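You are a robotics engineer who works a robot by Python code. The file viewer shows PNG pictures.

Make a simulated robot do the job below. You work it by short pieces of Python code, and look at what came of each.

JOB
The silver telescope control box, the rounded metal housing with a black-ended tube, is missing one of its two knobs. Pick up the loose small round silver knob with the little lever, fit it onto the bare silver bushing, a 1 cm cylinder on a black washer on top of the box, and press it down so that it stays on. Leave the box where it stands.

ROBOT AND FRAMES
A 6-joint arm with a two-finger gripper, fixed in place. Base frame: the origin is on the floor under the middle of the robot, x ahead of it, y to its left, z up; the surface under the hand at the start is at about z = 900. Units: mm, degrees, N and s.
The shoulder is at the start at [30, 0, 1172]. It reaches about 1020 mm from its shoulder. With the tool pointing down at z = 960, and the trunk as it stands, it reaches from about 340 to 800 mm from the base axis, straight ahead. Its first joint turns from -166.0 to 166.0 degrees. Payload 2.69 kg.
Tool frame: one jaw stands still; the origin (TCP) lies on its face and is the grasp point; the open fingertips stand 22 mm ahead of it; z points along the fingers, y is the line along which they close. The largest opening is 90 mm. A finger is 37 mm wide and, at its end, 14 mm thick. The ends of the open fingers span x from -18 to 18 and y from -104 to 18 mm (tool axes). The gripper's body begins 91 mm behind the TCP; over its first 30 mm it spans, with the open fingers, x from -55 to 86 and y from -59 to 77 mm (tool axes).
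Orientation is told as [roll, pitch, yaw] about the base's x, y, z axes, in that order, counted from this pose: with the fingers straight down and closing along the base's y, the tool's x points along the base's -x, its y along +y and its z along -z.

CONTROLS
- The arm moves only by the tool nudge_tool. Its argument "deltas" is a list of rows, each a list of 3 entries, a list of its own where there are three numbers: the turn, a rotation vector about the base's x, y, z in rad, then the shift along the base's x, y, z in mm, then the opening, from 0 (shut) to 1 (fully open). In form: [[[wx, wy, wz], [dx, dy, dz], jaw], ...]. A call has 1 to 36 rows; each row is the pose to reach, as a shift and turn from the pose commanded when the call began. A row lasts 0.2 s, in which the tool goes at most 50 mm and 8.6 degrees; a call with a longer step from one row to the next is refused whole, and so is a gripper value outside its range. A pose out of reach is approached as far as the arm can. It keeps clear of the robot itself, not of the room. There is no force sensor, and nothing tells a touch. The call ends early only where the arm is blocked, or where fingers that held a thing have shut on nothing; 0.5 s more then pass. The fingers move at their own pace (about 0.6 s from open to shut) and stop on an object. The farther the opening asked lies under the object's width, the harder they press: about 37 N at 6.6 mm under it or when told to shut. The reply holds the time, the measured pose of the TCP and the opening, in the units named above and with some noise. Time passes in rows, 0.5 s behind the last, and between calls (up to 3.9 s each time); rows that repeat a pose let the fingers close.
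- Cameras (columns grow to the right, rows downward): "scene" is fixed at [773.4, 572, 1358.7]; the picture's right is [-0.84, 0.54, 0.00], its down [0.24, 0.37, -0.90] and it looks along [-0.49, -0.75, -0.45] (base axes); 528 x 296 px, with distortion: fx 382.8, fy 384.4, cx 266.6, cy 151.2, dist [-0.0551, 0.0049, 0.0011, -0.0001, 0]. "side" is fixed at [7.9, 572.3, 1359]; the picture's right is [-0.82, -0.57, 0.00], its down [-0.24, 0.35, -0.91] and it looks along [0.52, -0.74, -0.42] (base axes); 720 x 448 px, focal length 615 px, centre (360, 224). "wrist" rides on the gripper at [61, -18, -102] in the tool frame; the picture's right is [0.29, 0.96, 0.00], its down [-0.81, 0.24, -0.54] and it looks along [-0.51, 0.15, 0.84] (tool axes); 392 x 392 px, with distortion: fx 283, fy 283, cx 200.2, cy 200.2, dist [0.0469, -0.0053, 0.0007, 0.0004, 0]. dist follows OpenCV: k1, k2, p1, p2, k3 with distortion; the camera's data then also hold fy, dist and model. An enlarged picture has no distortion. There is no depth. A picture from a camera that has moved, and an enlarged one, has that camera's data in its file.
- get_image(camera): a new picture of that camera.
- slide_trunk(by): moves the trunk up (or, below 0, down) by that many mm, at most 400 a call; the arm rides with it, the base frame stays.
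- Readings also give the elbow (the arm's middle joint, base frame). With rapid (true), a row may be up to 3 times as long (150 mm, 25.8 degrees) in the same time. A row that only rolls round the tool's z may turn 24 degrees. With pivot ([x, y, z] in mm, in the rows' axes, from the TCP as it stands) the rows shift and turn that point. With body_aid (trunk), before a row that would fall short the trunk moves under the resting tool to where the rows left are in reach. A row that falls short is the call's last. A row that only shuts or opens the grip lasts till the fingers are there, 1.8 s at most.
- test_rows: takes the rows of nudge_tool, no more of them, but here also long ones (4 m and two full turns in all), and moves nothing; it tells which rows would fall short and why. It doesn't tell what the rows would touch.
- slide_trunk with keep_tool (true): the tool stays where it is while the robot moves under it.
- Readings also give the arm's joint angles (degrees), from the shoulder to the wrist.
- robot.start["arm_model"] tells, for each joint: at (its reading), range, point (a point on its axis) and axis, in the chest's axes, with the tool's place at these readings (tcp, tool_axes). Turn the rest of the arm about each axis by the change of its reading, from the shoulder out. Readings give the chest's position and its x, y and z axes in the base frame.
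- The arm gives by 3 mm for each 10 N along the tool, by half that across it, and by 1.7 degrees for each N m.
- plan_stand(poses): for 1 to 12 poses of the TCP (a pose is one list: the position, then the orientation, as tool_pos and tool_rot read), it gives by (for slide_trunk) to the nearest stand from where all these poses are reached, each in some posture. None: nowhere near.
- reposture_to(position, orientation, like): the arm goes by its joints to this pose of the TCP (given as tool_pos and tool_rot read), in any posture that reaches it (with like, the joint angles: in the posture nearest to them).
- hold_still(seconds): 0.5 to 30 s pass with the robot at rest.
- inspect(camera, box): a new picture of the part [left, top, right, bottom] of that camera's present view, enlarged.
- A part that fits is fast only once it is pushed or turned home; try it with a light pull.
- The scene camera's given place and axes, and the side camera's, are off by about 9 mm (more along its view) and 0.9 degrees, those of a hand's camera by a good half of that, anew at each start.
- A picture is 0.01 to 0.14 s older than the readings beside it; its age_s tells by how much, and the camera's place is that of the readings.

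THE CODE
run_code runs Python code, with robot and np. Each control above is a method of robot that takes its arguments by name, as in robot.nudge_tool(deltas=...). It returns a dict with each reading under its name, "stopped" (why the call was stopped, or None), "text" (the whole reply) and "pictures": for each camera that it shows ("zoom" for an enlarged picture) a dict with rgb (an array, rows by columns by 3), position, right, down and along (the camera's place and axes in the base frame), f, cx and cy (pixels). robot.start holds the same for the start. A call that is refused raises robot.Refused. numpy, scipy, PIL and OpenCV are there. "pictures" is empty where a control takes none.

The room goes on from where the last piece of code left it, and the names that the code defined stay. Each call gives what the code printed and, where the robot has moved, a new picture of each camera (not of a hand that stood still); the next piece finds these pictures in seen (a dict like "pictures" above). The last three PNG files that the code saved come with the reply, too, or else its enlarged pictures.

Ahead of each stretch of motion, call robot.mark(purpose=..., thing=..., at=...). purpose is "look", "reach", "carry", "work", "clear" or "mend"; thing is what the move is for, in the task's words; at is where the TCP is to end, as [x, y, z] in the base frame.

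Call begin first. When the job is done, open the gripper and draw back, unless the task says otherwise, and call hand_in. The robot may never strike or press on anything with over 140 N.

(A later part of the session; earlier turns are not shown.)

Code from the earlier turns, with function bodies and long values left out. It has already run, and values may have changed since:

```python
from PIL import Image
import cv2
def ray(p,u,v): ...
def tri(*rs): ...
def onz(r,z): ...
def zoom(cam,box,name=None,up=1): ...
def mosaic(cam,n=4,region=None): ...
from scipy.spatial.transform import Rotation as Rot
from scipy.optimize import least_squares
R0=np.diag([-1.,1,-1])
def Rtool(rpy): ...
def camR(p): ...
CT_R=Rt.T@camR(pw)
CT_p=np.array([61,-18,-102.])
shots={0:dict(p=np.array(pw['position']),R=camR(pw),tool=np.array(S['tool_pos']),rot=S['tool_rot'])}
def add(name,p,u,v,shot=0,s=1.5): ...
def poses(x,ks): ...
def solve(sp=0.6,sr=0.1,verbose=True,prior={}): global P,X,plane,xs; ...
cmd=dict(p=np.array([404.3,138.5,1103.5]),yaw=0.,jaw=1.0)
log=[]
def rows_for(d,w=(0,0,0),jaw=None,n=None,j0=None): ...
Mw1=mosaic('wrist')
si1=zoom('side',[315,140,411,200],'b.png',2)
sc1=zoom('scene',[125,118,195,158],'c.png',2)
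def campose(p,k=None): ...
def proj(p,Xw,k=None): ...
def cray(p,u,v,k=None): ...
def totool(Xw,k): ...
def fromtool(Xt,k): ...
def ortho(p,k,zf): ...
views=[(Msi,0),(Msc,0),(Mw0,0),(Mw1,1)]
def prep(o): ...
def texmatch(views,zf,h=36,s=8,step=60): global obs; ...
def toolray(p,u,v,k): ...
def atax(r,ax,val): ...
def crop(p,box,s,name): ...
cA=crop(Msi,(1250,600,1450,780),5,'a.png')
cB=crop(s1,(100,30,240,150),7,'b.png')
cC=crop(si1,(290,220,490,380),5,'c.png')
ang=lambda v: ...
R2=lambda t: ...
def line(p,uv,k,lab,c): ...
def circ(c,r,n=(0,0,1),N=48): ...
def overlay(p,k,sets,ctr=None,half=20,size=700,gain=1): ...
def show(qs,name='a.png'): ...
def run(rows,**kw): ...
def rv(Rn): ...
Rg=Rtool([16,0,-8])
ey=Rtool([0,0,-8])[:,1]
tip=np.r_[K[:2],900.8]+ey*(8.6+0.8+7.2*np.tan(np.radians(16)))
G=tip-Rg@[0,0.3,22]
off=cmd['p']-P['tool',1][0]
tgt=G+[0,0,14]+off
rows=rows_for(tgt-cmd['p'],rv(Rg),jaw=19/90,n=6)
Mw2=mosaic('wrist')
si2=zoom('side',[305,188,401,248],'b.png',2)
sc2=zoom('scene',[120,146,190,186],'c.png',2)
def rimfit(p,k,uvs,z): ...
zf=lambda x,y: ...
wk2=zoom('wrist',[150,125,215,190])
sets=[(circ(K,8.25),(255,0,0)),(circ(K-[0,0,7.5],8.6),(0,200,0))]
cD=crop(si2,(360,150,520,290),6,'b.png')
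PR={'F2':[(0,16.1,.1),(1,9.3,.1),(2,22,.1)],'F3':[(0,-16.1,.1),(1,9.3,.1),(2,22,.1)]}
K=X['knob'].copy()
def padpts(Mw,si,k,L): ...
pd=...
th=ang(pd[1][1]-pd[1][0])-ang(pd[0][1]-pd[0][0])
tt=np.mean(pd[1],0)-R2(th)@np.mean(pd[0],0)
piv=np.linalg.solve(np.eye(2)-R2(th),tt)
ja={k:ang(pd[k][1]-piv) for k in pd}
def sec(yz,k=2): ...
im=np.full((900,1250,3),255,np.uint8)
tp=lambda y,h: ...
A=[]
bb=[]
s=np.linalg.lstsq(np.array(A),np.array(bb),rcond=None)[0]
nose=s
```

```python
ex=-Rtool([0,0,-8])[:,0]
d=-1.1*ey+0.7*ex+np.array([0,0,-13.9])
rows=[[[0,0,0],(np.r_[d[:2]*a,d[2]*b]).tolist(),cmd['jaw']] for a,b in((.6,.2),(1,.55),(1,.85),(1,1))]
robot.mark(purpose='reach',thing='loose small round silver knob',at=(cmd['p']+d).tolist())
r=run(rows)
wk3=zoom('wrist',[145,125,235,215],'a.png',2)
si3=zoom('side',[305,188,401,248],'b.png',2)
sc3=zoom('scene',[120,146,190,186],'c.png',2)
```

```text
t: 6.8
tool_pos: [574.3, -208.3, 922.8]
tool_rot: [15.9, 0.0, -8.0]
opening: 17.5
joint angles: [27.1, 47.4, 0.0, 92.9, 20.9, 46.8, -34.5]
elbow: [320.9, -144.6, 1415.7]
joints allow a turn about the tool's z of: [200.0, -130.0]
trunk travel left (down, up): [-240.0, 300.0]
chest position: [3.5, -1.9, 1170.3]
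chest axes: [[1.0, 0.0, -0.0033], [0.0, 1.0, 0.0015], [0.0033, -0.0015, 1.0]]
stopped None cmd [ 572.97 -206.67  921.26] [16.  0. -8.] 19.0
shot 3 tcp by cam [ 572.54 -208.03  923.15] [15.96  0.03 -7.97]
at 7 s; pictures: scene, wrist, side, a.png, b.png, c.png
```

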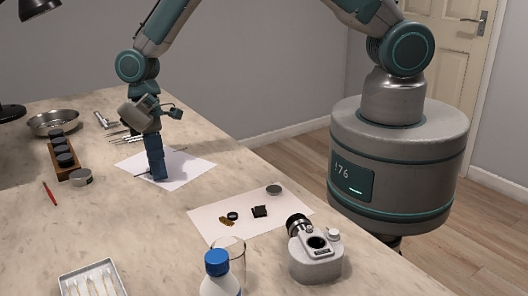

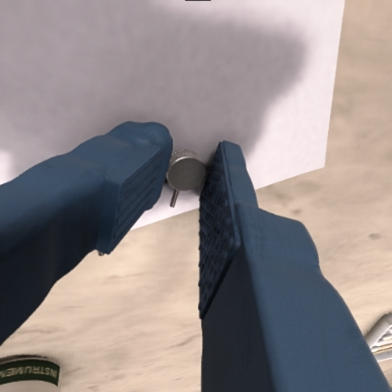

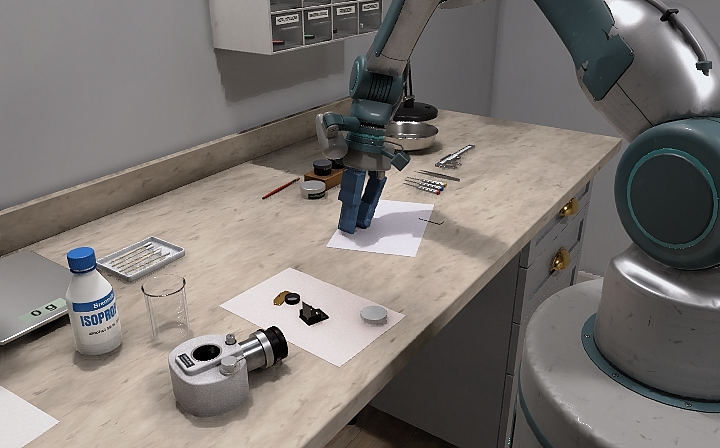

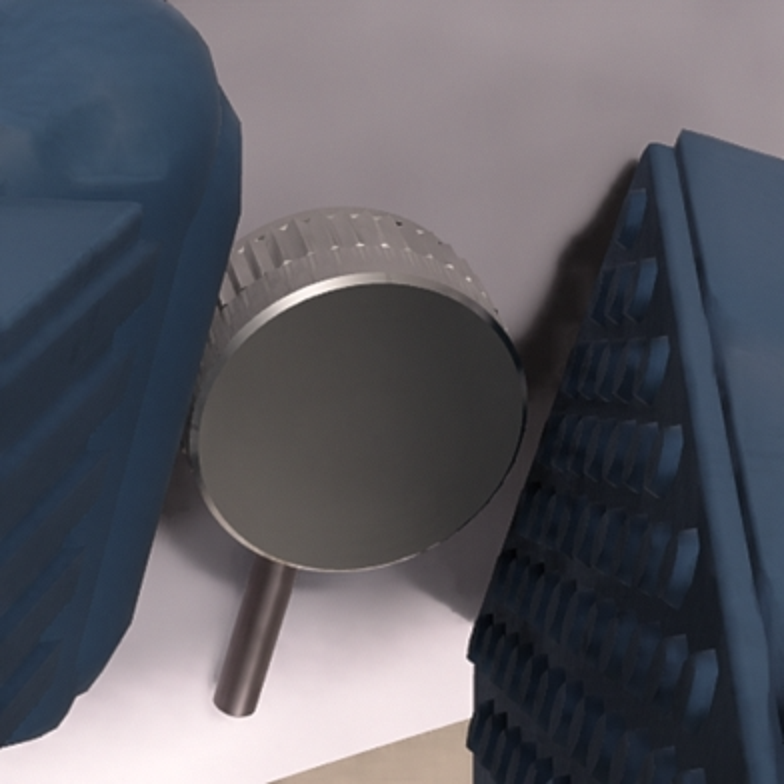

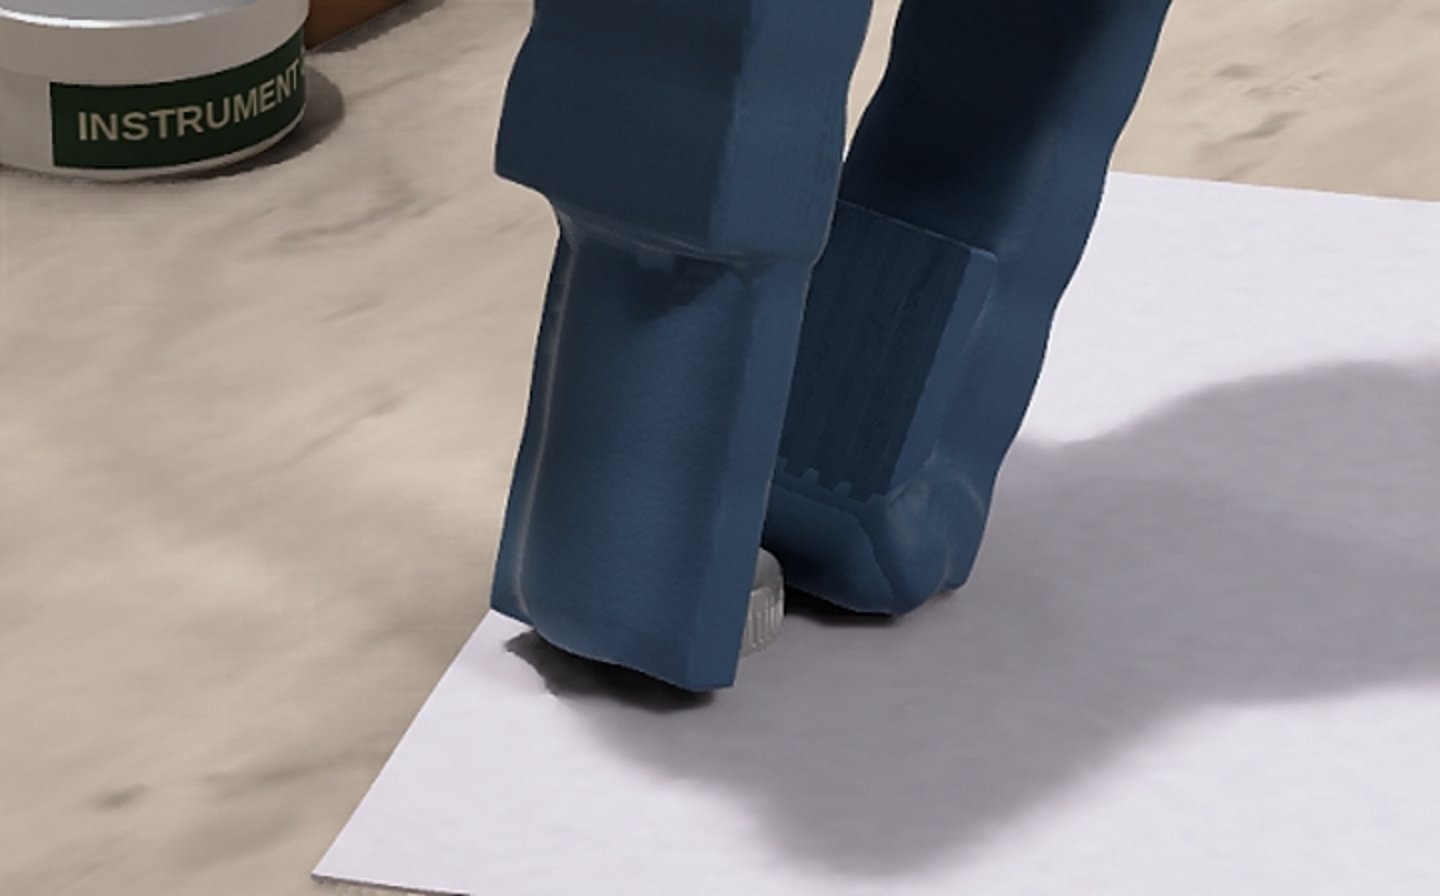

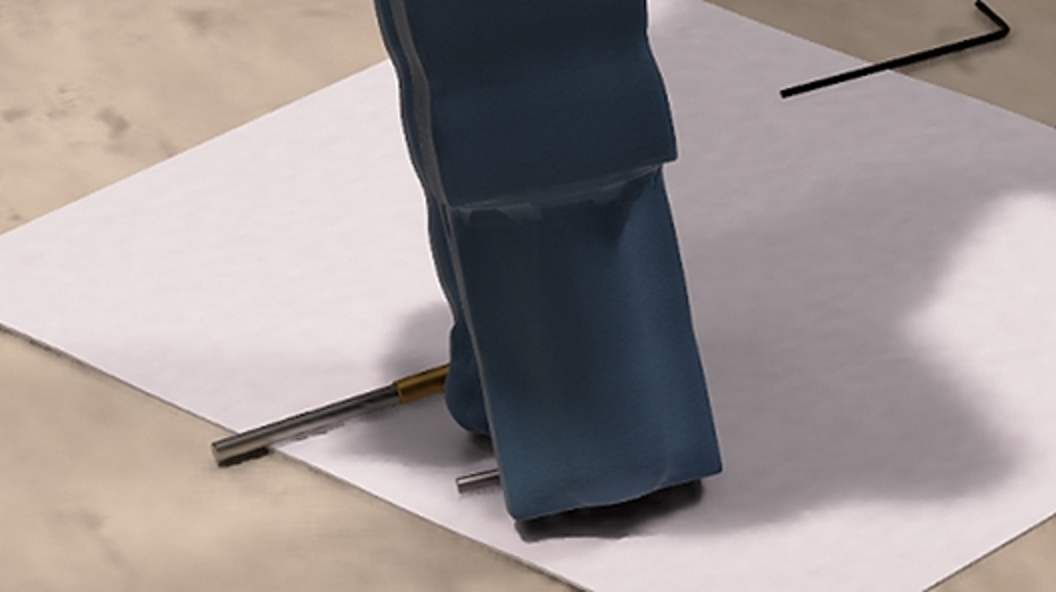

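```python
d=-0.6*ey+np.array([0,0,-1.1])
rows=[[[0,0,0],(d*.7).tolist(),15.5/90],[[0,0,0],d.tolist(),12.1/90],[[0,0,0],d.tolist(),12.1/90]]
robot.mark(purpose='reach',thing='loose small round silver knob',at=(cmd['p']+d).tolist())
r=run(rows)
wk4=zoom('wrist',[145,125,235,215],'a.png',2)
si4=zoom('side',[305,188,401,248],'b.png',2)
sc4=zoom('scene',[120,146,190,186],'c.png',2)
```

```text
t: 12.4
tool_pos: [572.6, -209.1, 925.4]
tool_rot: [15.7, 0.0, -8.0]
opening: 11.9
joint angles: [27.1, 47.4, 0.0, 92.7, 20.7, 47.0, -34.2]
elbow: [316.8, -147.5, 1416.6]
joints allow a turn about the tool's z of: [200.0, -130.0]
trunk travel left (down, up): [-240.0, 300.0]
chest position: [4.0, -1.0, 1172.4]
chest axes: [[1.0, 0.0, -0.0028], [0.0, 1.0, 0.0013], [0.0028, -0.0013, 1.0]]
stopped None cmd [ 572.88 -207.26  920.16] [16.  0. -8.] 12.1
shot 4 tcp by cam [ 572.22 -208.28  924.02] [15.73  0.07 -7.95]
at 12 s; pictures: scene, wrist, side, a.png, b.png, c.png
```

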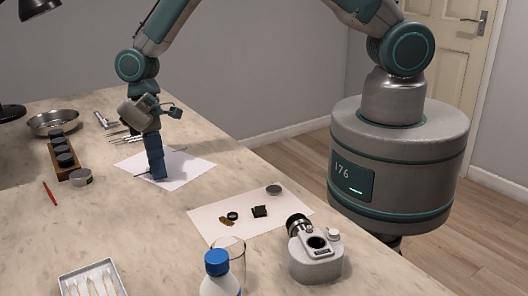

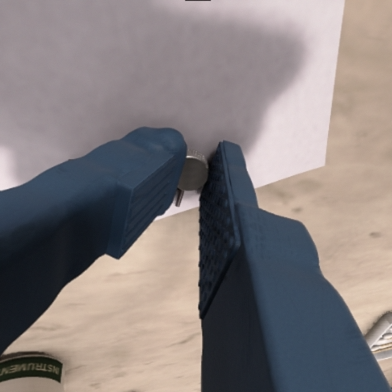

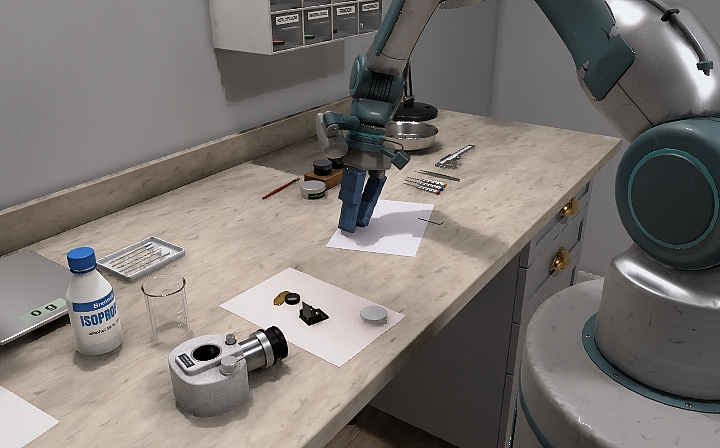

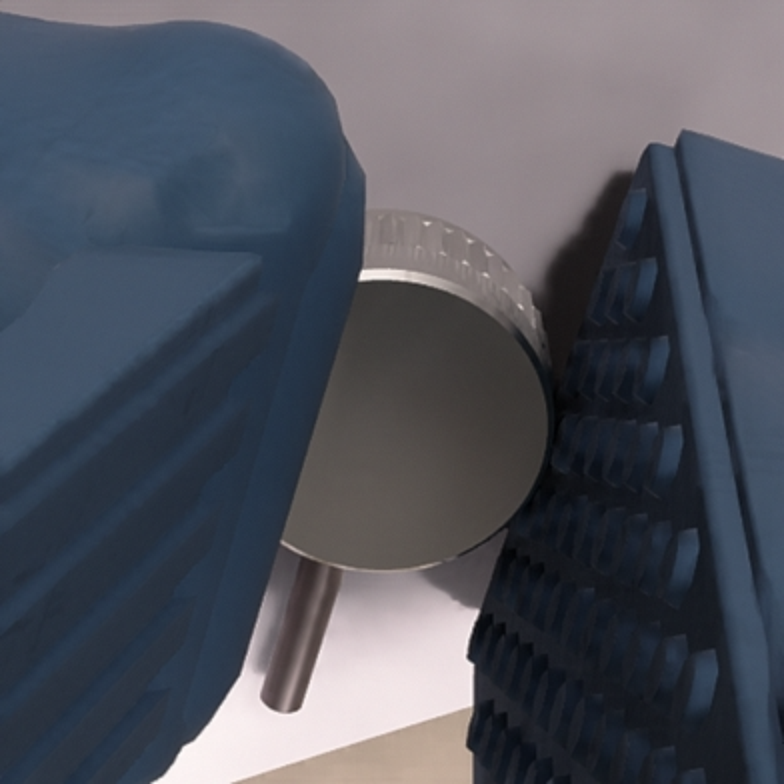

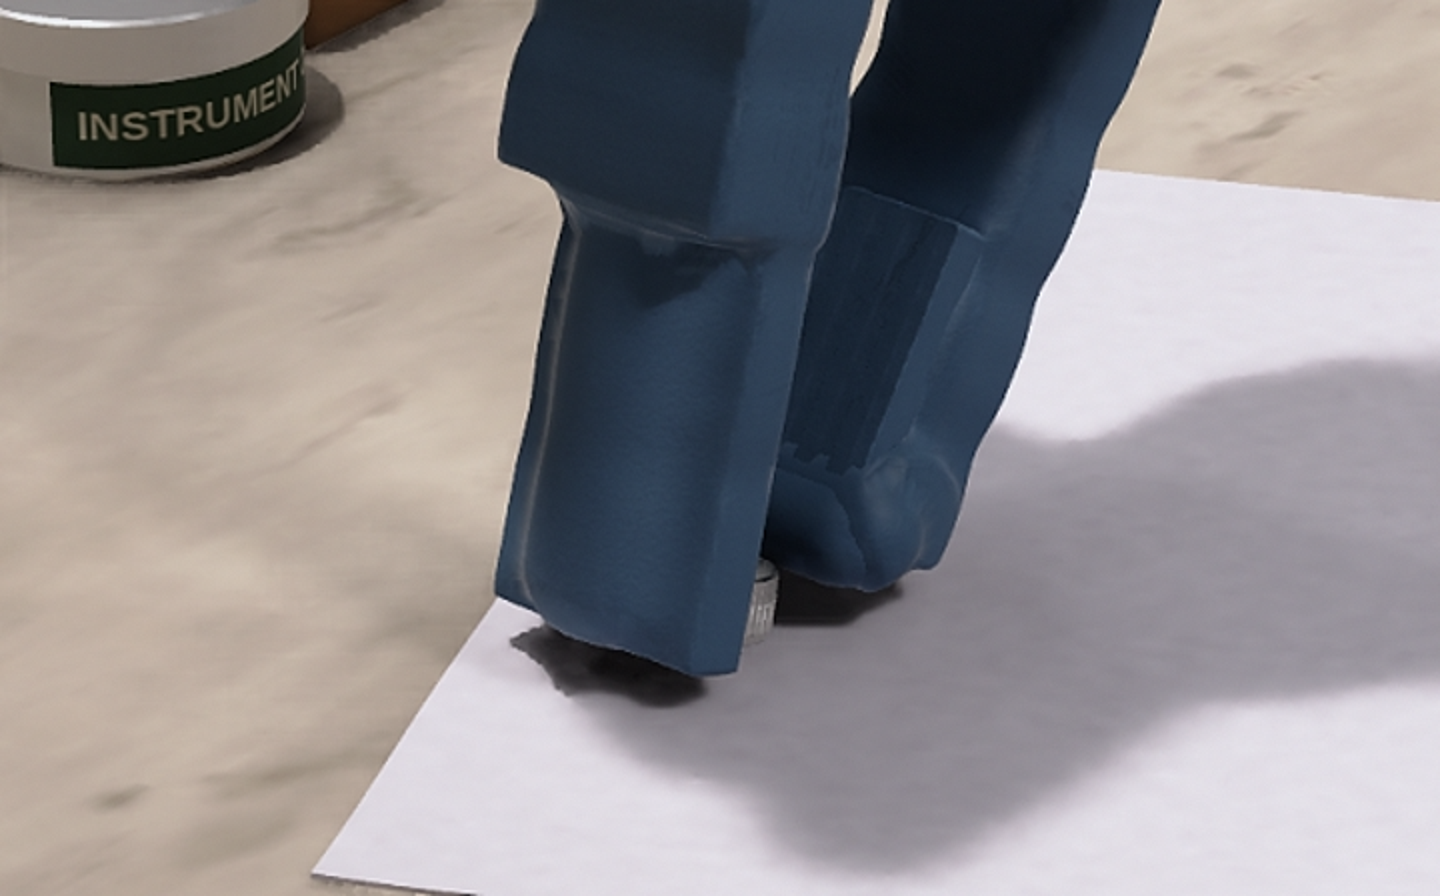

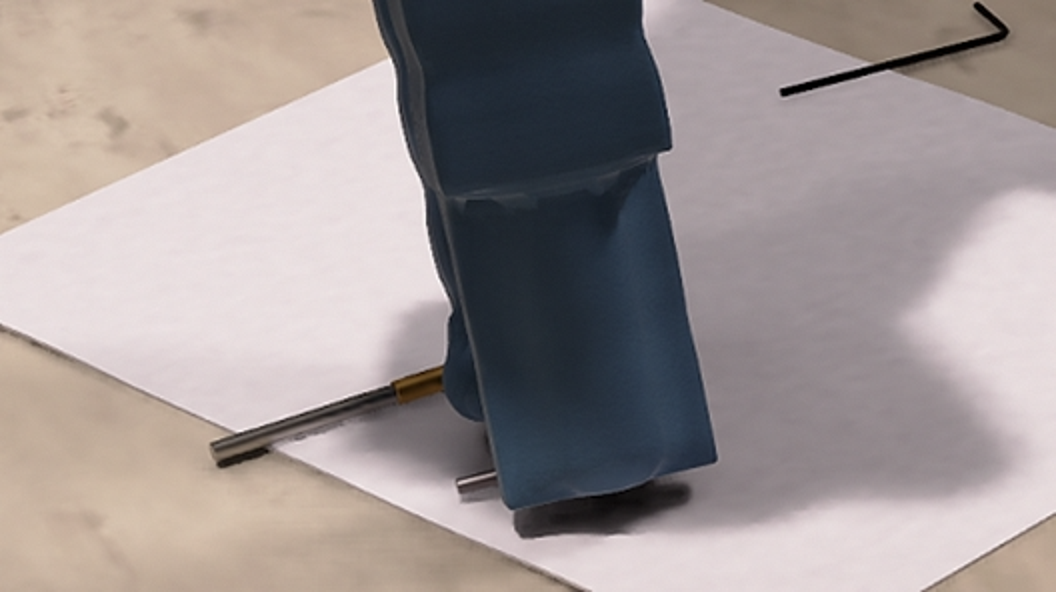

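```python
def fit_tool(k,L,stat=[],sr=0.08):
    s=shots[k];Q0=s['R']@CT_R.T;t0=s['p']-Q0@CT_p;dR=Rot.from_rotvec(np.radians(xs[15:18])).as_matrix()
    def setp(e):
        Q=Rot.from_rotvec(np.radians(e[3:])).as_matrix()@Q0;t=t0+e[:3];R=Q@CT_R
        P['tool',k]=(t,Q);P['wrist',k]=(t+Q@CT_p+R@xs[12:15],R@dR)
    def f(e):
        setp(e);r=[e[:3]/.7,e[3:]/sr]
        for n,p,u,v in L:r.append((proj(p,fromtool(X[n],k),k)-[u,v])/1.)
        for Xw,p,u,v,sg in stat:r.append((proj(p,Xw,k)-[u,v])/sg)
        return np.concatenate(r)
    e=least_squares(f,np.zeros(6),loss='soft_l1');setp(e.x);print('tool',k,P['tool',k][0],e.x,'rms',np.sqrt((e.fun**2).mean()))
fit_tool(3,[('F1',si3,734/2,687/2),('F2',si3,689/2,690/2),('F3',si3,491/2,609/2),('F2',sc3,722/2,472/2),('F3',sc3,511/2,519/2)])
fit_tool(4,[('F1',si4,737/2,673/2),('F2',si4,692/2,676/2),('F3',si4,495/2,595/2),('F2',sc4,718/2,462/2),('F3',sc4,507/2,509/2)])
def edgepts(p,c,r0,r1,angs,sign=1):
    g=cv2.GaussianBlur(p['rgb'].astype(np.float32).mean(2),(0,0),.7);out=[]
    from scipy.ndimage import map_coordinates
    for a in np.radians(angs):
        rr=np.arange(r0,r1,.1);v=map_coordinates(g,[c[1]-.5+rr*np.sin(a),c[0]-.5+rr*np.cos(a)],order=3);dv=np.gradient(v)*sign
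        i=dv.argmax();out.append((c[0]+rr[i]*np.cos(a),c[1]+rr[i]*np.sin(a)))
    return out
def fit_knob(k,rim,lev,c0,R0k,rt=8.05,extra=[],LV=None):
    LV=LEV if LV is None else LV
    def f(e):
        c=c0+e[:3];R=Rot.from_rotvec(np.radians(e[3:])).as_matrix()@R0k;n=R[:,2];r=[]
        for p,uv in rim:
            o,d=cray(p,*uv,k);x=o+d*((c-o)@n)/(d@n);r.append((np.linalg.norm(x-c)-rt)/.05)
        for p,uv in lev:r+=list((proj(p,c+R@LV,k)-uv)/1.)
        return np.r_[r,e[:3]/5,e[3:]/30]
    s=least_squares(f,np.zeros(6));e=s.x
    c=c0+e[:3];R=Rot.from_rotvec(np.radians(e[3:])).as_matrix()@R0k
    print('knob',c,'rpy',Rot.from_matrix(R).as_euler('xyz',degrees=True),'sd',np.sqrt(np.diag(np.linalg.inv(s.jac.T@s.jac))),'rms',np.sqrt((s.fun**2).mean()),'in tool',totool(c,k));return c,R
Rk=Rot.from_euler('z',-8,degrees=True).as_matrix();LEV=Rk.T@(X['lev']-K);print(LEV)
h=lambda p,L:[(p,np.array(q)/2) for q in L]
c3,R3=fit_knob(3,h(wk3,[(380,283),(300,299),(240,347),(199,440),(230,527),(290,563),(350,568),(440,538),(500,478),(523,405),(497,332),(440,292)]),h(wk3,[(234,711)])+h(sc3,[(459,485)]),K,Rk)
c4,R4=fit_knob(4,h(wk4,[(380,280),(450,292),(510,332),(547,420),(525,492),(460,552),(390,569),(330,563),(290,545)]),h(wk4,[(281,706)])+h(sc4,[(459,486)]),K,Rk)
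def ksets(c,R): return [(circ(c,8.05,R[:,2]),(255,0,0)),(circ(c-7.5*R[:,2],8.4,R[:,2]),(0,200,0)),(circ(c-3*R[:,2],8.7,R[:,2]),(255,255,0)),(np.array([c+R@(LEV*[t,t,1]) for t in np.linspace(.4,1,8)]),(0,255,255))]
show([overlay(p,3,ksets(c3,R3),half=22,size=800,gain=1.5) for p in(wk3,si3)],'a.png')
show([overlay(p,4,ksets(c4,R4),half=22,size=800,gain=1.5) for p in(wk4,si4)],'b.png')
for k,w,uv in((3,wk3,(140,205)),(4,wk4,(262,253))):
    q=atax(toolray(w,uv[0]/2,uv[1]/2,k),0,13.6)[1:];a=ang(q-piv);nc_=R2(a-ja[2])@(nose[:2]-piv)+piv
    print(k,np.degrees(a),nc_,'nose',sec(nc_,k),'tip',sec((.1,22),k))
```

```text
tool 3 [ 572.46 -208.02  923.83] [-0.08  0.01  0.68 -0.   -0.   -0.  ] rms 0.5452107681436438
tool 4 [ 572.53 -208.69  925.36] [ 0.31 -0.41  1.34 -0.   -0.01 -0.01] rms 0.7216488762460874
[21.73 -0.04 -6.08]
knob [ 570.97 -213.79  909.39] rpy [-0.69 -0.03 -7.27] sd [0.13 0.07 0.22 0.39 0.3  0.34] rms 1.1389598534219587 in tool [ 0.67 -9.66 12.25]
knob [ 571.55 -213.16  909.99] rpy [11.55  0.33 -6.78] sd [0.17 0.12 0.28 0.77 0.36 0.36] rms 0.9075094013119265 in tool [ 0.33 -8.56 13.56]
3 72.29483961216964 [-25.25   9.02] nose [-17.01   7.25] tip [10.94  1.75]
4 68.67210584186682 [-19.62   7.37] nose [-12.75  11.99] tip [10.2   3.26]
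at 12 s; pictures: a.png, b.png
```

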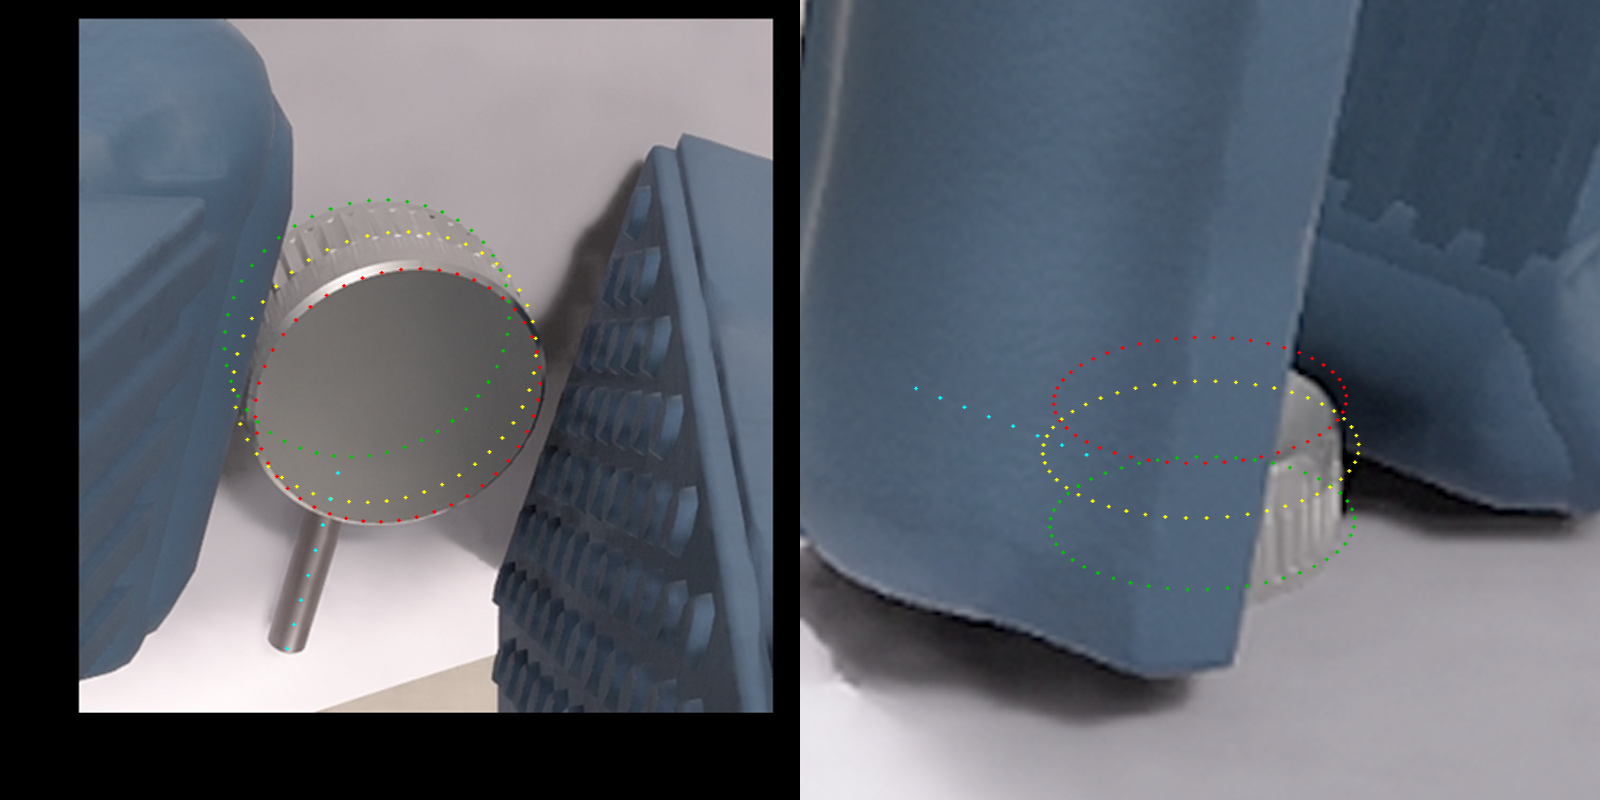

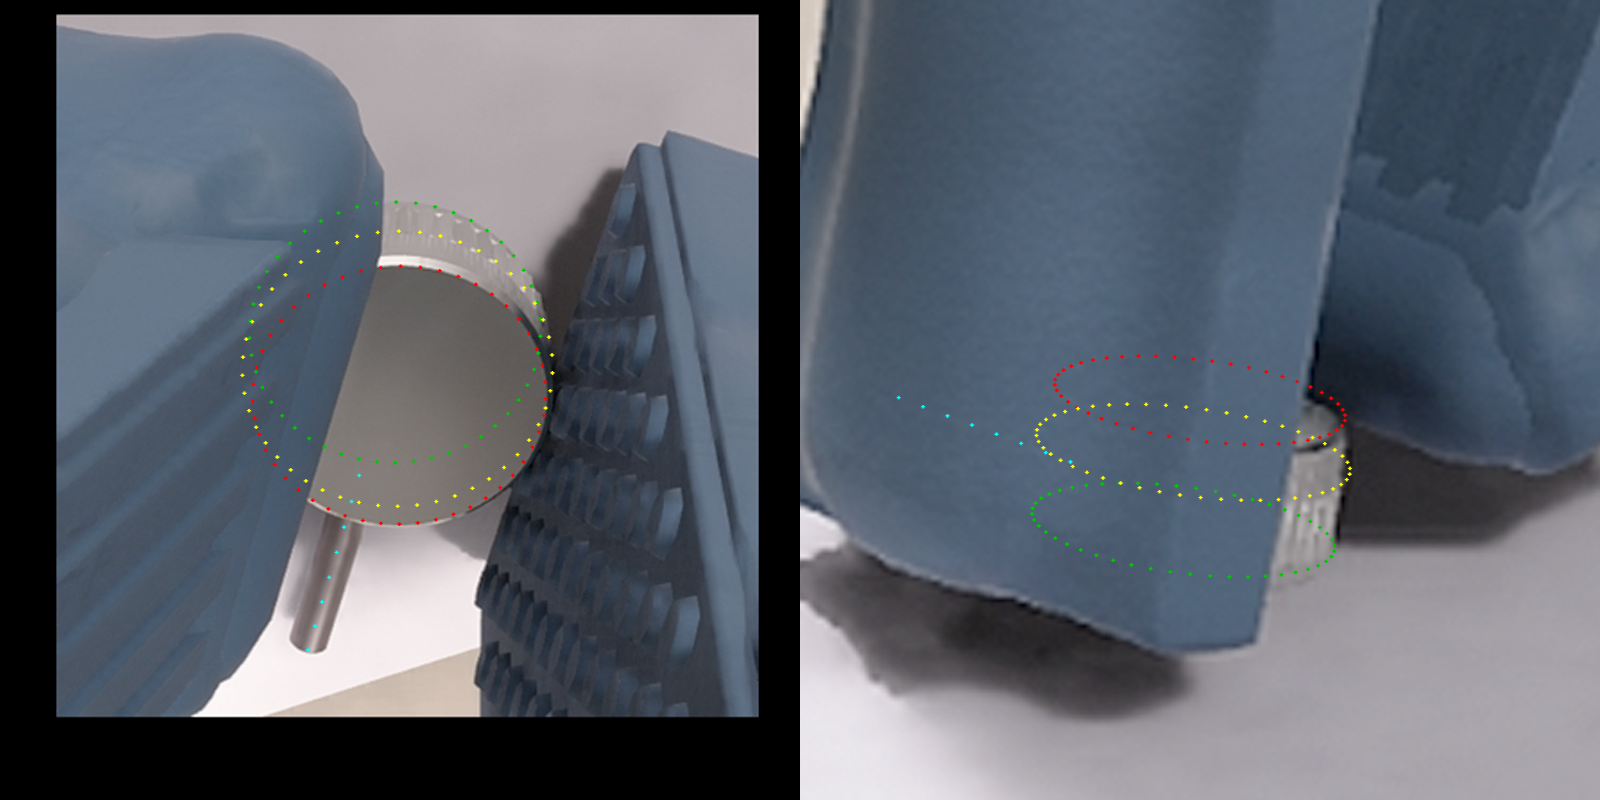

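```python
def rows_about(pt_tool,Rn,d=(0,0,0),jaw=None,n=3):
    w=rv(Rn);a=cmd['R']@np.array(pt_tool,float);rows=rows_for(d,w,jaw,n)
    for q in rows:q[1]=(np.array(q[1])+a-Rot.from_rotvec(q[0]).apply(a)).tolist()
    return rows
rows=rows_about((0,0,15),Rtool([18,0,-8]),jaw=16/90,n=3)
for q in rows:q[2]=16/90
robot.mark(purpose='mend',thing='loose small round silver knob',at=(cmd['p']+rows[-1][1]).tolist())
r=run(rows)
wk5=zoom('wrist',[145,125,235,215],'a.png',2)
si5=zoom('side',[305,188,401,248],'b.png',2)
sc5=zoom('scene',[120,146,190,186],'c.png',2)
```

```text
t: 13.2
tool_pos: [572.9, -209.3, 922.2]
tool_rot: [17.8, -0.1, -8.0]
opening: 15.7
joint angles: [27.9, 48.0, 0.0, 92.2, 22.8, 48.1, -36.5]
elbow: [319.8, -154.4, 1412.6]
joints allow a turn about the tool's z of: [210.0, -130.0]
trunk travel left (down, up): [-240.0, 300.0]
chest position: [4.5, -1.3, 1172.3]
chest axes: [[1.0, 0.0, -0.0032], [0.0, 1.0, 0.0015], [0.0032, -0.0015, 1.0]]
stopped None cmd [ 572.81 -207.76  920.01] [18.  0. -8.] 16.0
shot 5 tcp by cam [ 571.43 -209.2   922.51] [17.76 -0.05 -7.9 ]
at 13 s; pictures: scene, wrist, side, a.png, b.png, c.png
```

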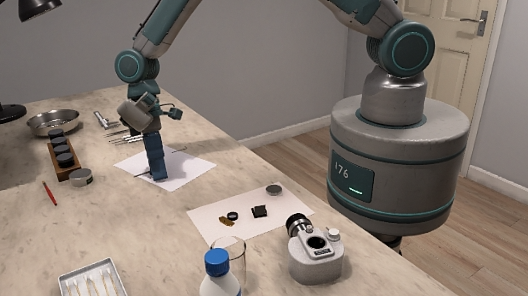

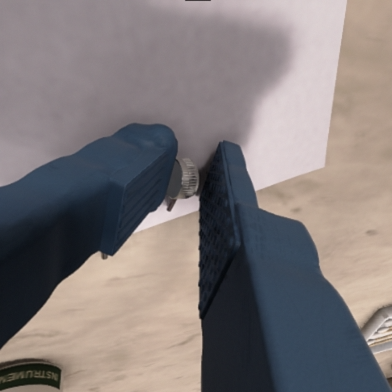

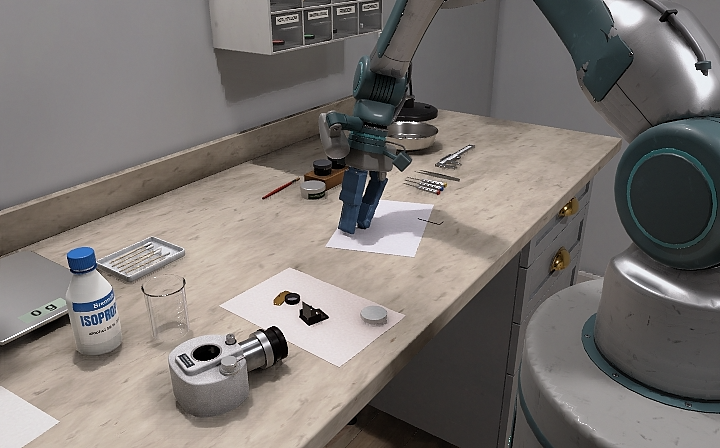

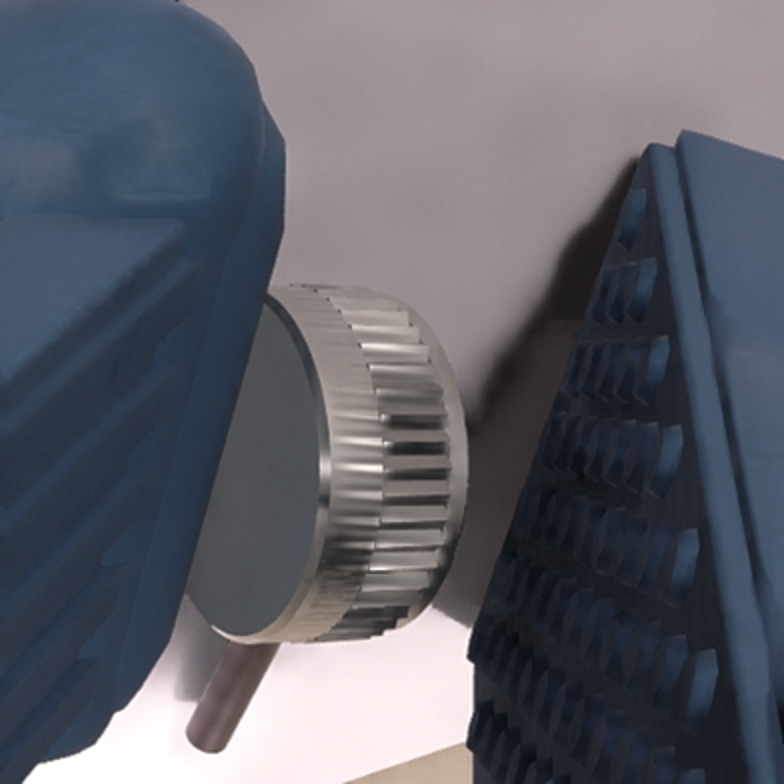

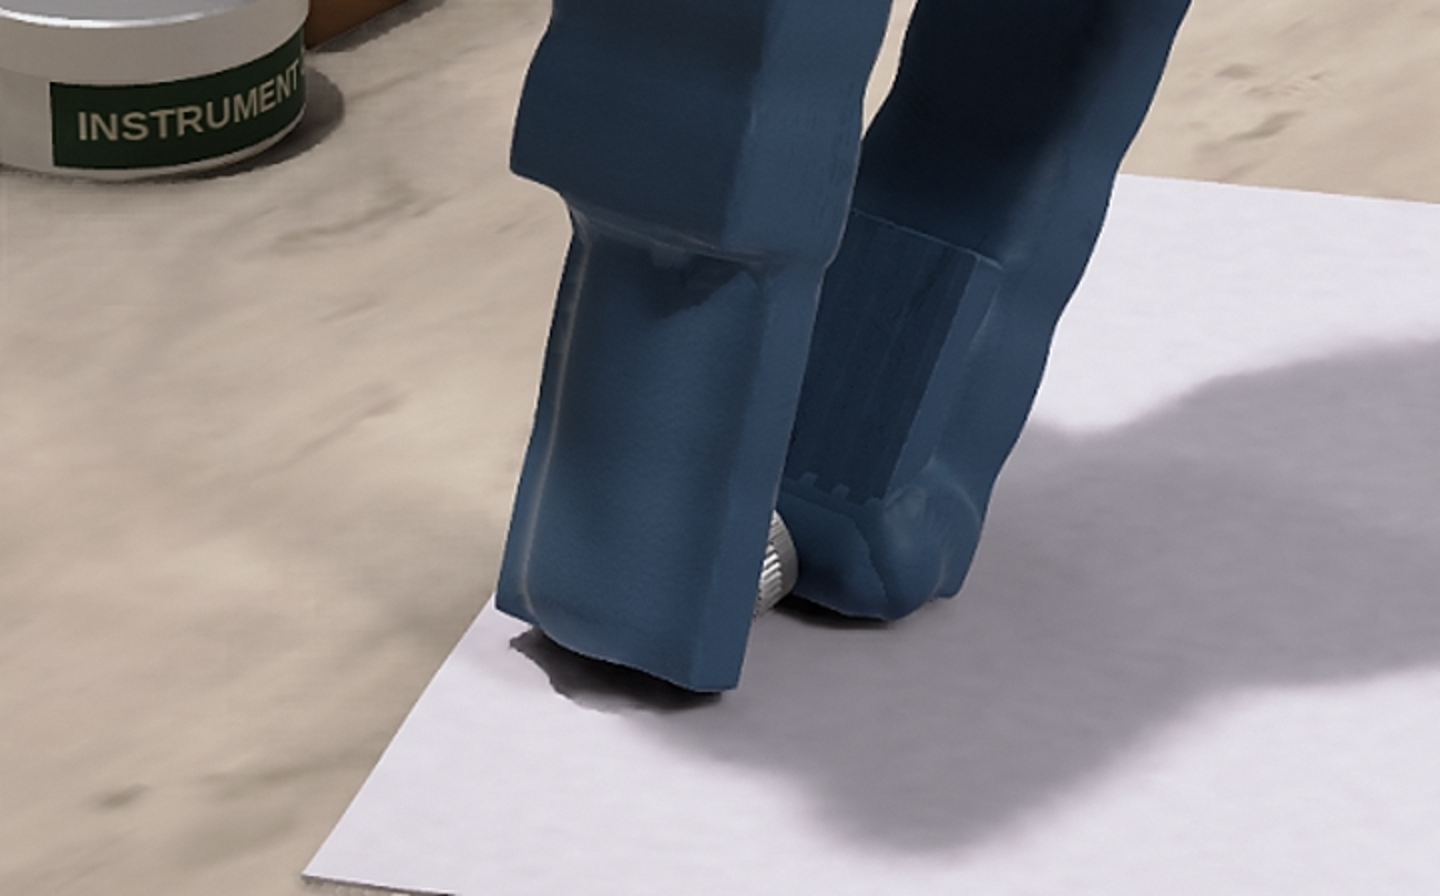

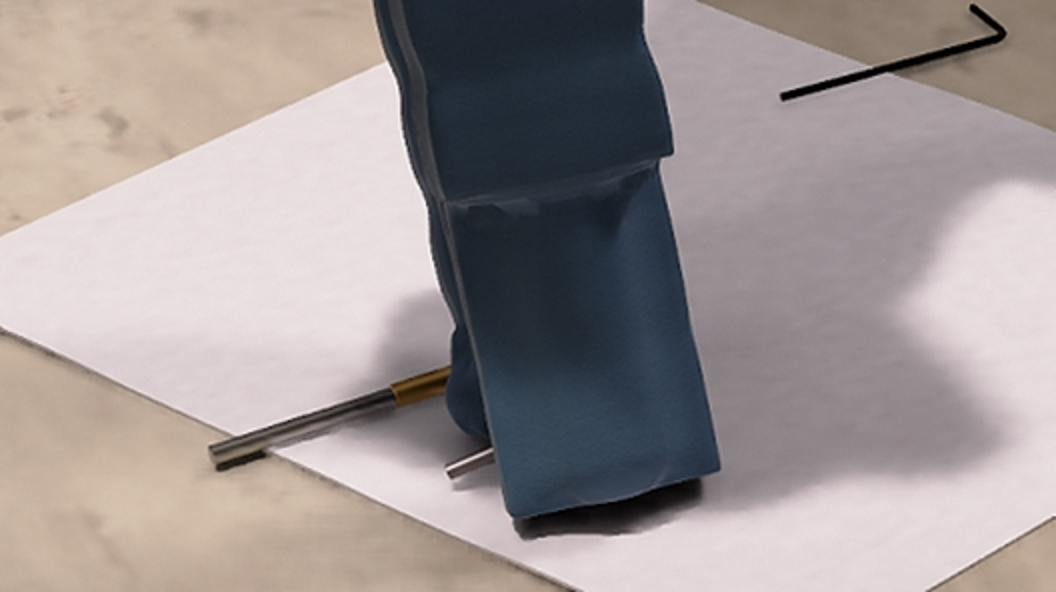

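```python
fit_tool(5,[('F1',si5,737/2,689/2),('F2',si5,694/2,690/2),('F3',si5,495/2,608/2),('F2',sc5,721/2,470/2),('F3',sc5,510/2,518/2)])
RT=8.12
c3,R3=fit_knob(3,h(wk3,[(380,283),(300,299),(240,347),(199,440),(230,527),(290,563),(350,568),(440,538),(500,478),(523,405),(497,332),(440,292)]),h(wk3,[(234,711)])+h(sc3,[(459,485)]),K,Rk,rt=RT)
c4,R4=fit_knob(4,h(wk4,[(380,280),(450,292),(510,332),(547,420),(525,492),(460,552),(390,569),(330,563),(290,545)]),h(wk4,[(281,706)])+h(sc4,[(459,486)]),K,Rk,rt=RT)
c5,R5=fit_knob(5,h(wk5,[(268,305),(293,342),(312,400),(320,470),(313,540),(292,598),(265,628),(240,636),(213,626),(192,599)]),h(wk5,[(205,742)])+h(sc5,[(448,472)]),K+[0,-6,2],Rot.from_euler('xyz',[65,0,-8],degrees=True).as_matrix(),rt=RT)
def nose_of(k,w,uv):
    q=atax(toolray(w,uv[0]/2,uv[1]/2,k),0,13.6)[1:];return R2(ang(q-piv)-ja[2])@(nose[:2]-piv)+piv
def nsets(n,k):
    t=np.linspace(0,2*np.pi,40);return [(fromtool(np.c_[np.full(40,x),n[0]+7*np.cos(t),n[1]+7*np.sin(t)],k),(255,0,255)) for x in(0,11.5)]
for k,w,uv,c,R in((3,wk3,(140,205),c3,R3),(4,wk4,(262,253),c4,R4),(5,wk5,(186,222),c5,R5)):
    n=nose_of(k,w,uv);print(k,'nose tool',n,'sec',sec(n,k),'tip',sec((.1,22),k),'nose in knob frame',(fromtool([0,*n],k)-c)@R)
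    for nm,v in(('Brim',(0,-8.4,0)),('C',(0,-8.4,-7.5)),('Arim',(0,8.4,0)),('Abot',(0,8.4,-7.5))):
        w_=c+R@v;print('   ',nm,np.array([(w_-K)@ey,w_[2]-K[2]+7.5]),totool(w_,k))
show([overlay(p,5,ksets(c5,R5)+nsets(n,5),half=28,size=850,gain=1.5) for p in(wk5,si5)],'a.png')
```

```text
tool 5 [ 572.2  -209.18  923.23] [ 0.77  0.02  0.73  0.   -0.01 -0.01] rms 0.5895728996624554
knob [ 571.23 -213.65  908.95] rpy [-1.11  0.05 -7.28] sd [0.13 0.07 0.22 0.38 0.3  0.34] rms 0.8420512429998822 in tool [ 0.43 -9.61 12.72]
knob [ 571.67 -213.14  909.77] rpy [11.63  0.66 -6.62] sd [0.17 0.12 0.28 0.75 0.36 0.36] rms 0.6103962163828657 in tool [ 0.21 -8.58 13.79]
knob [ 571.72 -221.12  910.14] rpy [ 77.86  13.13 -10.44] sd [0.17 0.09 0.24 0.4  0.36 0.19] rms 0.6395692699549282 in tool [ -1.16 -15.32   8.84]
3 nose tool [-25.25   9.02] sec [-17.01   7.25] tip [10.94  1.75] nose in knob frame [  0.23 -16.04  -1.05]
    Brim [-9.35  8.16] [  0.33 -17.64  10.26]
    C [-9.5   0.66] [  0.33 -19.85  17.43]
    Arim [7.44 7.83] [ 0.53 -1.59 15.19]
    Abot [7.3  0.33] [ 0.53 -3.79 22.36]
4 nose tool [-19.62   7.37] sec [-12.75  11.99] tip [10.2   3.26] nose in knob frame [ -0.11 -11.47   5.61]
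    Brim [-8.61  7.12] [  0.04 -16.96  13.19]
    C [-7.1  -0.23] [  0.15 -17.5   20.67]
    Arim [ 7.84 10.5 ] [ 0.39 -0.21 14.39]
    Abot [9.35 3.16] [ 0.5  -0.74 21.87]
5 nose tool [-23.15   8.45] sec [-15.87   7.16] tip [10.41  1.35] nose in knob frame [-0.34 -3.71  7.  ]
    Brim [-9.97  1.19] [  0.79 -19.36  15.94]
    C [-2.63 -0.35] [  0.83 -12.84  19.64]
    Arim [-6.6  17.18] [ -3.11 -11.28   1.74]
    Abot [ 0.74 15.65] [-3.07 -4.76  5.44]
at 13 s; pictures: a.png
```

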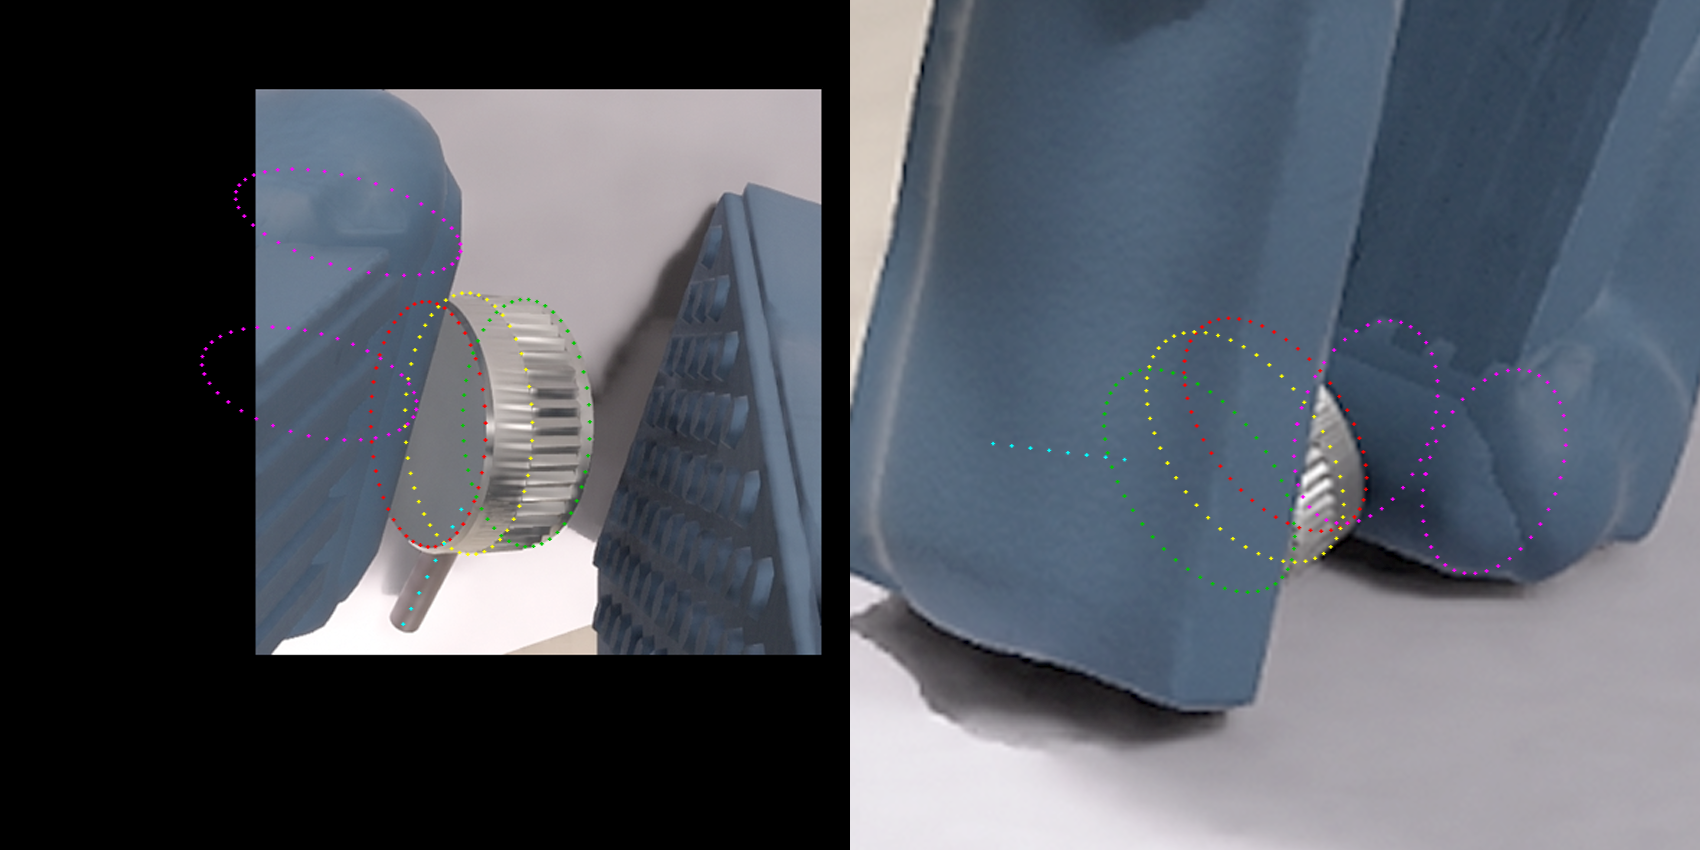

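```python
Z=np.array([0,0,1.])
path=[(1.2,1.3,16),(3.0,3.0,16),(5.2,5.0,16),(7.2,7.5,16),(8.0,11,21),(8.0,13,21)]
rows=[[[0,0,0],(a*ey+b*Z).tolist(),j/90] for a,b,j in path]
robot.mark(purpose='mend',thing='loose small round silver knob',at=(cmd['p']+rows[-1][1]).tolist())
r=run(rows)
wk6=zoom('wrist',[135,115,225,205],'a.png',2)
si6=zoom('side',[305,188,401,248],'b.png',2)
sc6=zoom('scene',[120,146,190,186],'c.png',2)
```

```text
t: 14.9
tool_pos: [572.6, -200.9, 933.1]
tool_rot: [18.0, 0.0, -8.0]
opening: 21.5
joint angles: [27.2, 46.5, 0.0, 93.0, 22.8, 48.7, -35.6]
elbow: [317.6, -145.9, 1421.2]
joints allow a turn about the tool's z of: [200.0, -130.0]
trunk travel left (down, up): [-240.0, 300.0]
chest position: [4.1, -1.4, 1171.1]
chest axes: [[1.0, 0.0, -0.0033], [0.0, 1.0, 0.0014], [0.0033, -0.0014, 1.0]]
stopped None cmd [ 573.93 -199.83  933.01] [18.  0. -8.] 21.0
shot 6 tcp by cam [ 572.22 -200.68  935.15] [17.92  0.04 -8.03]
at 15 s; pictures: scene, wrist, side, a.png, b.png, c.png
```

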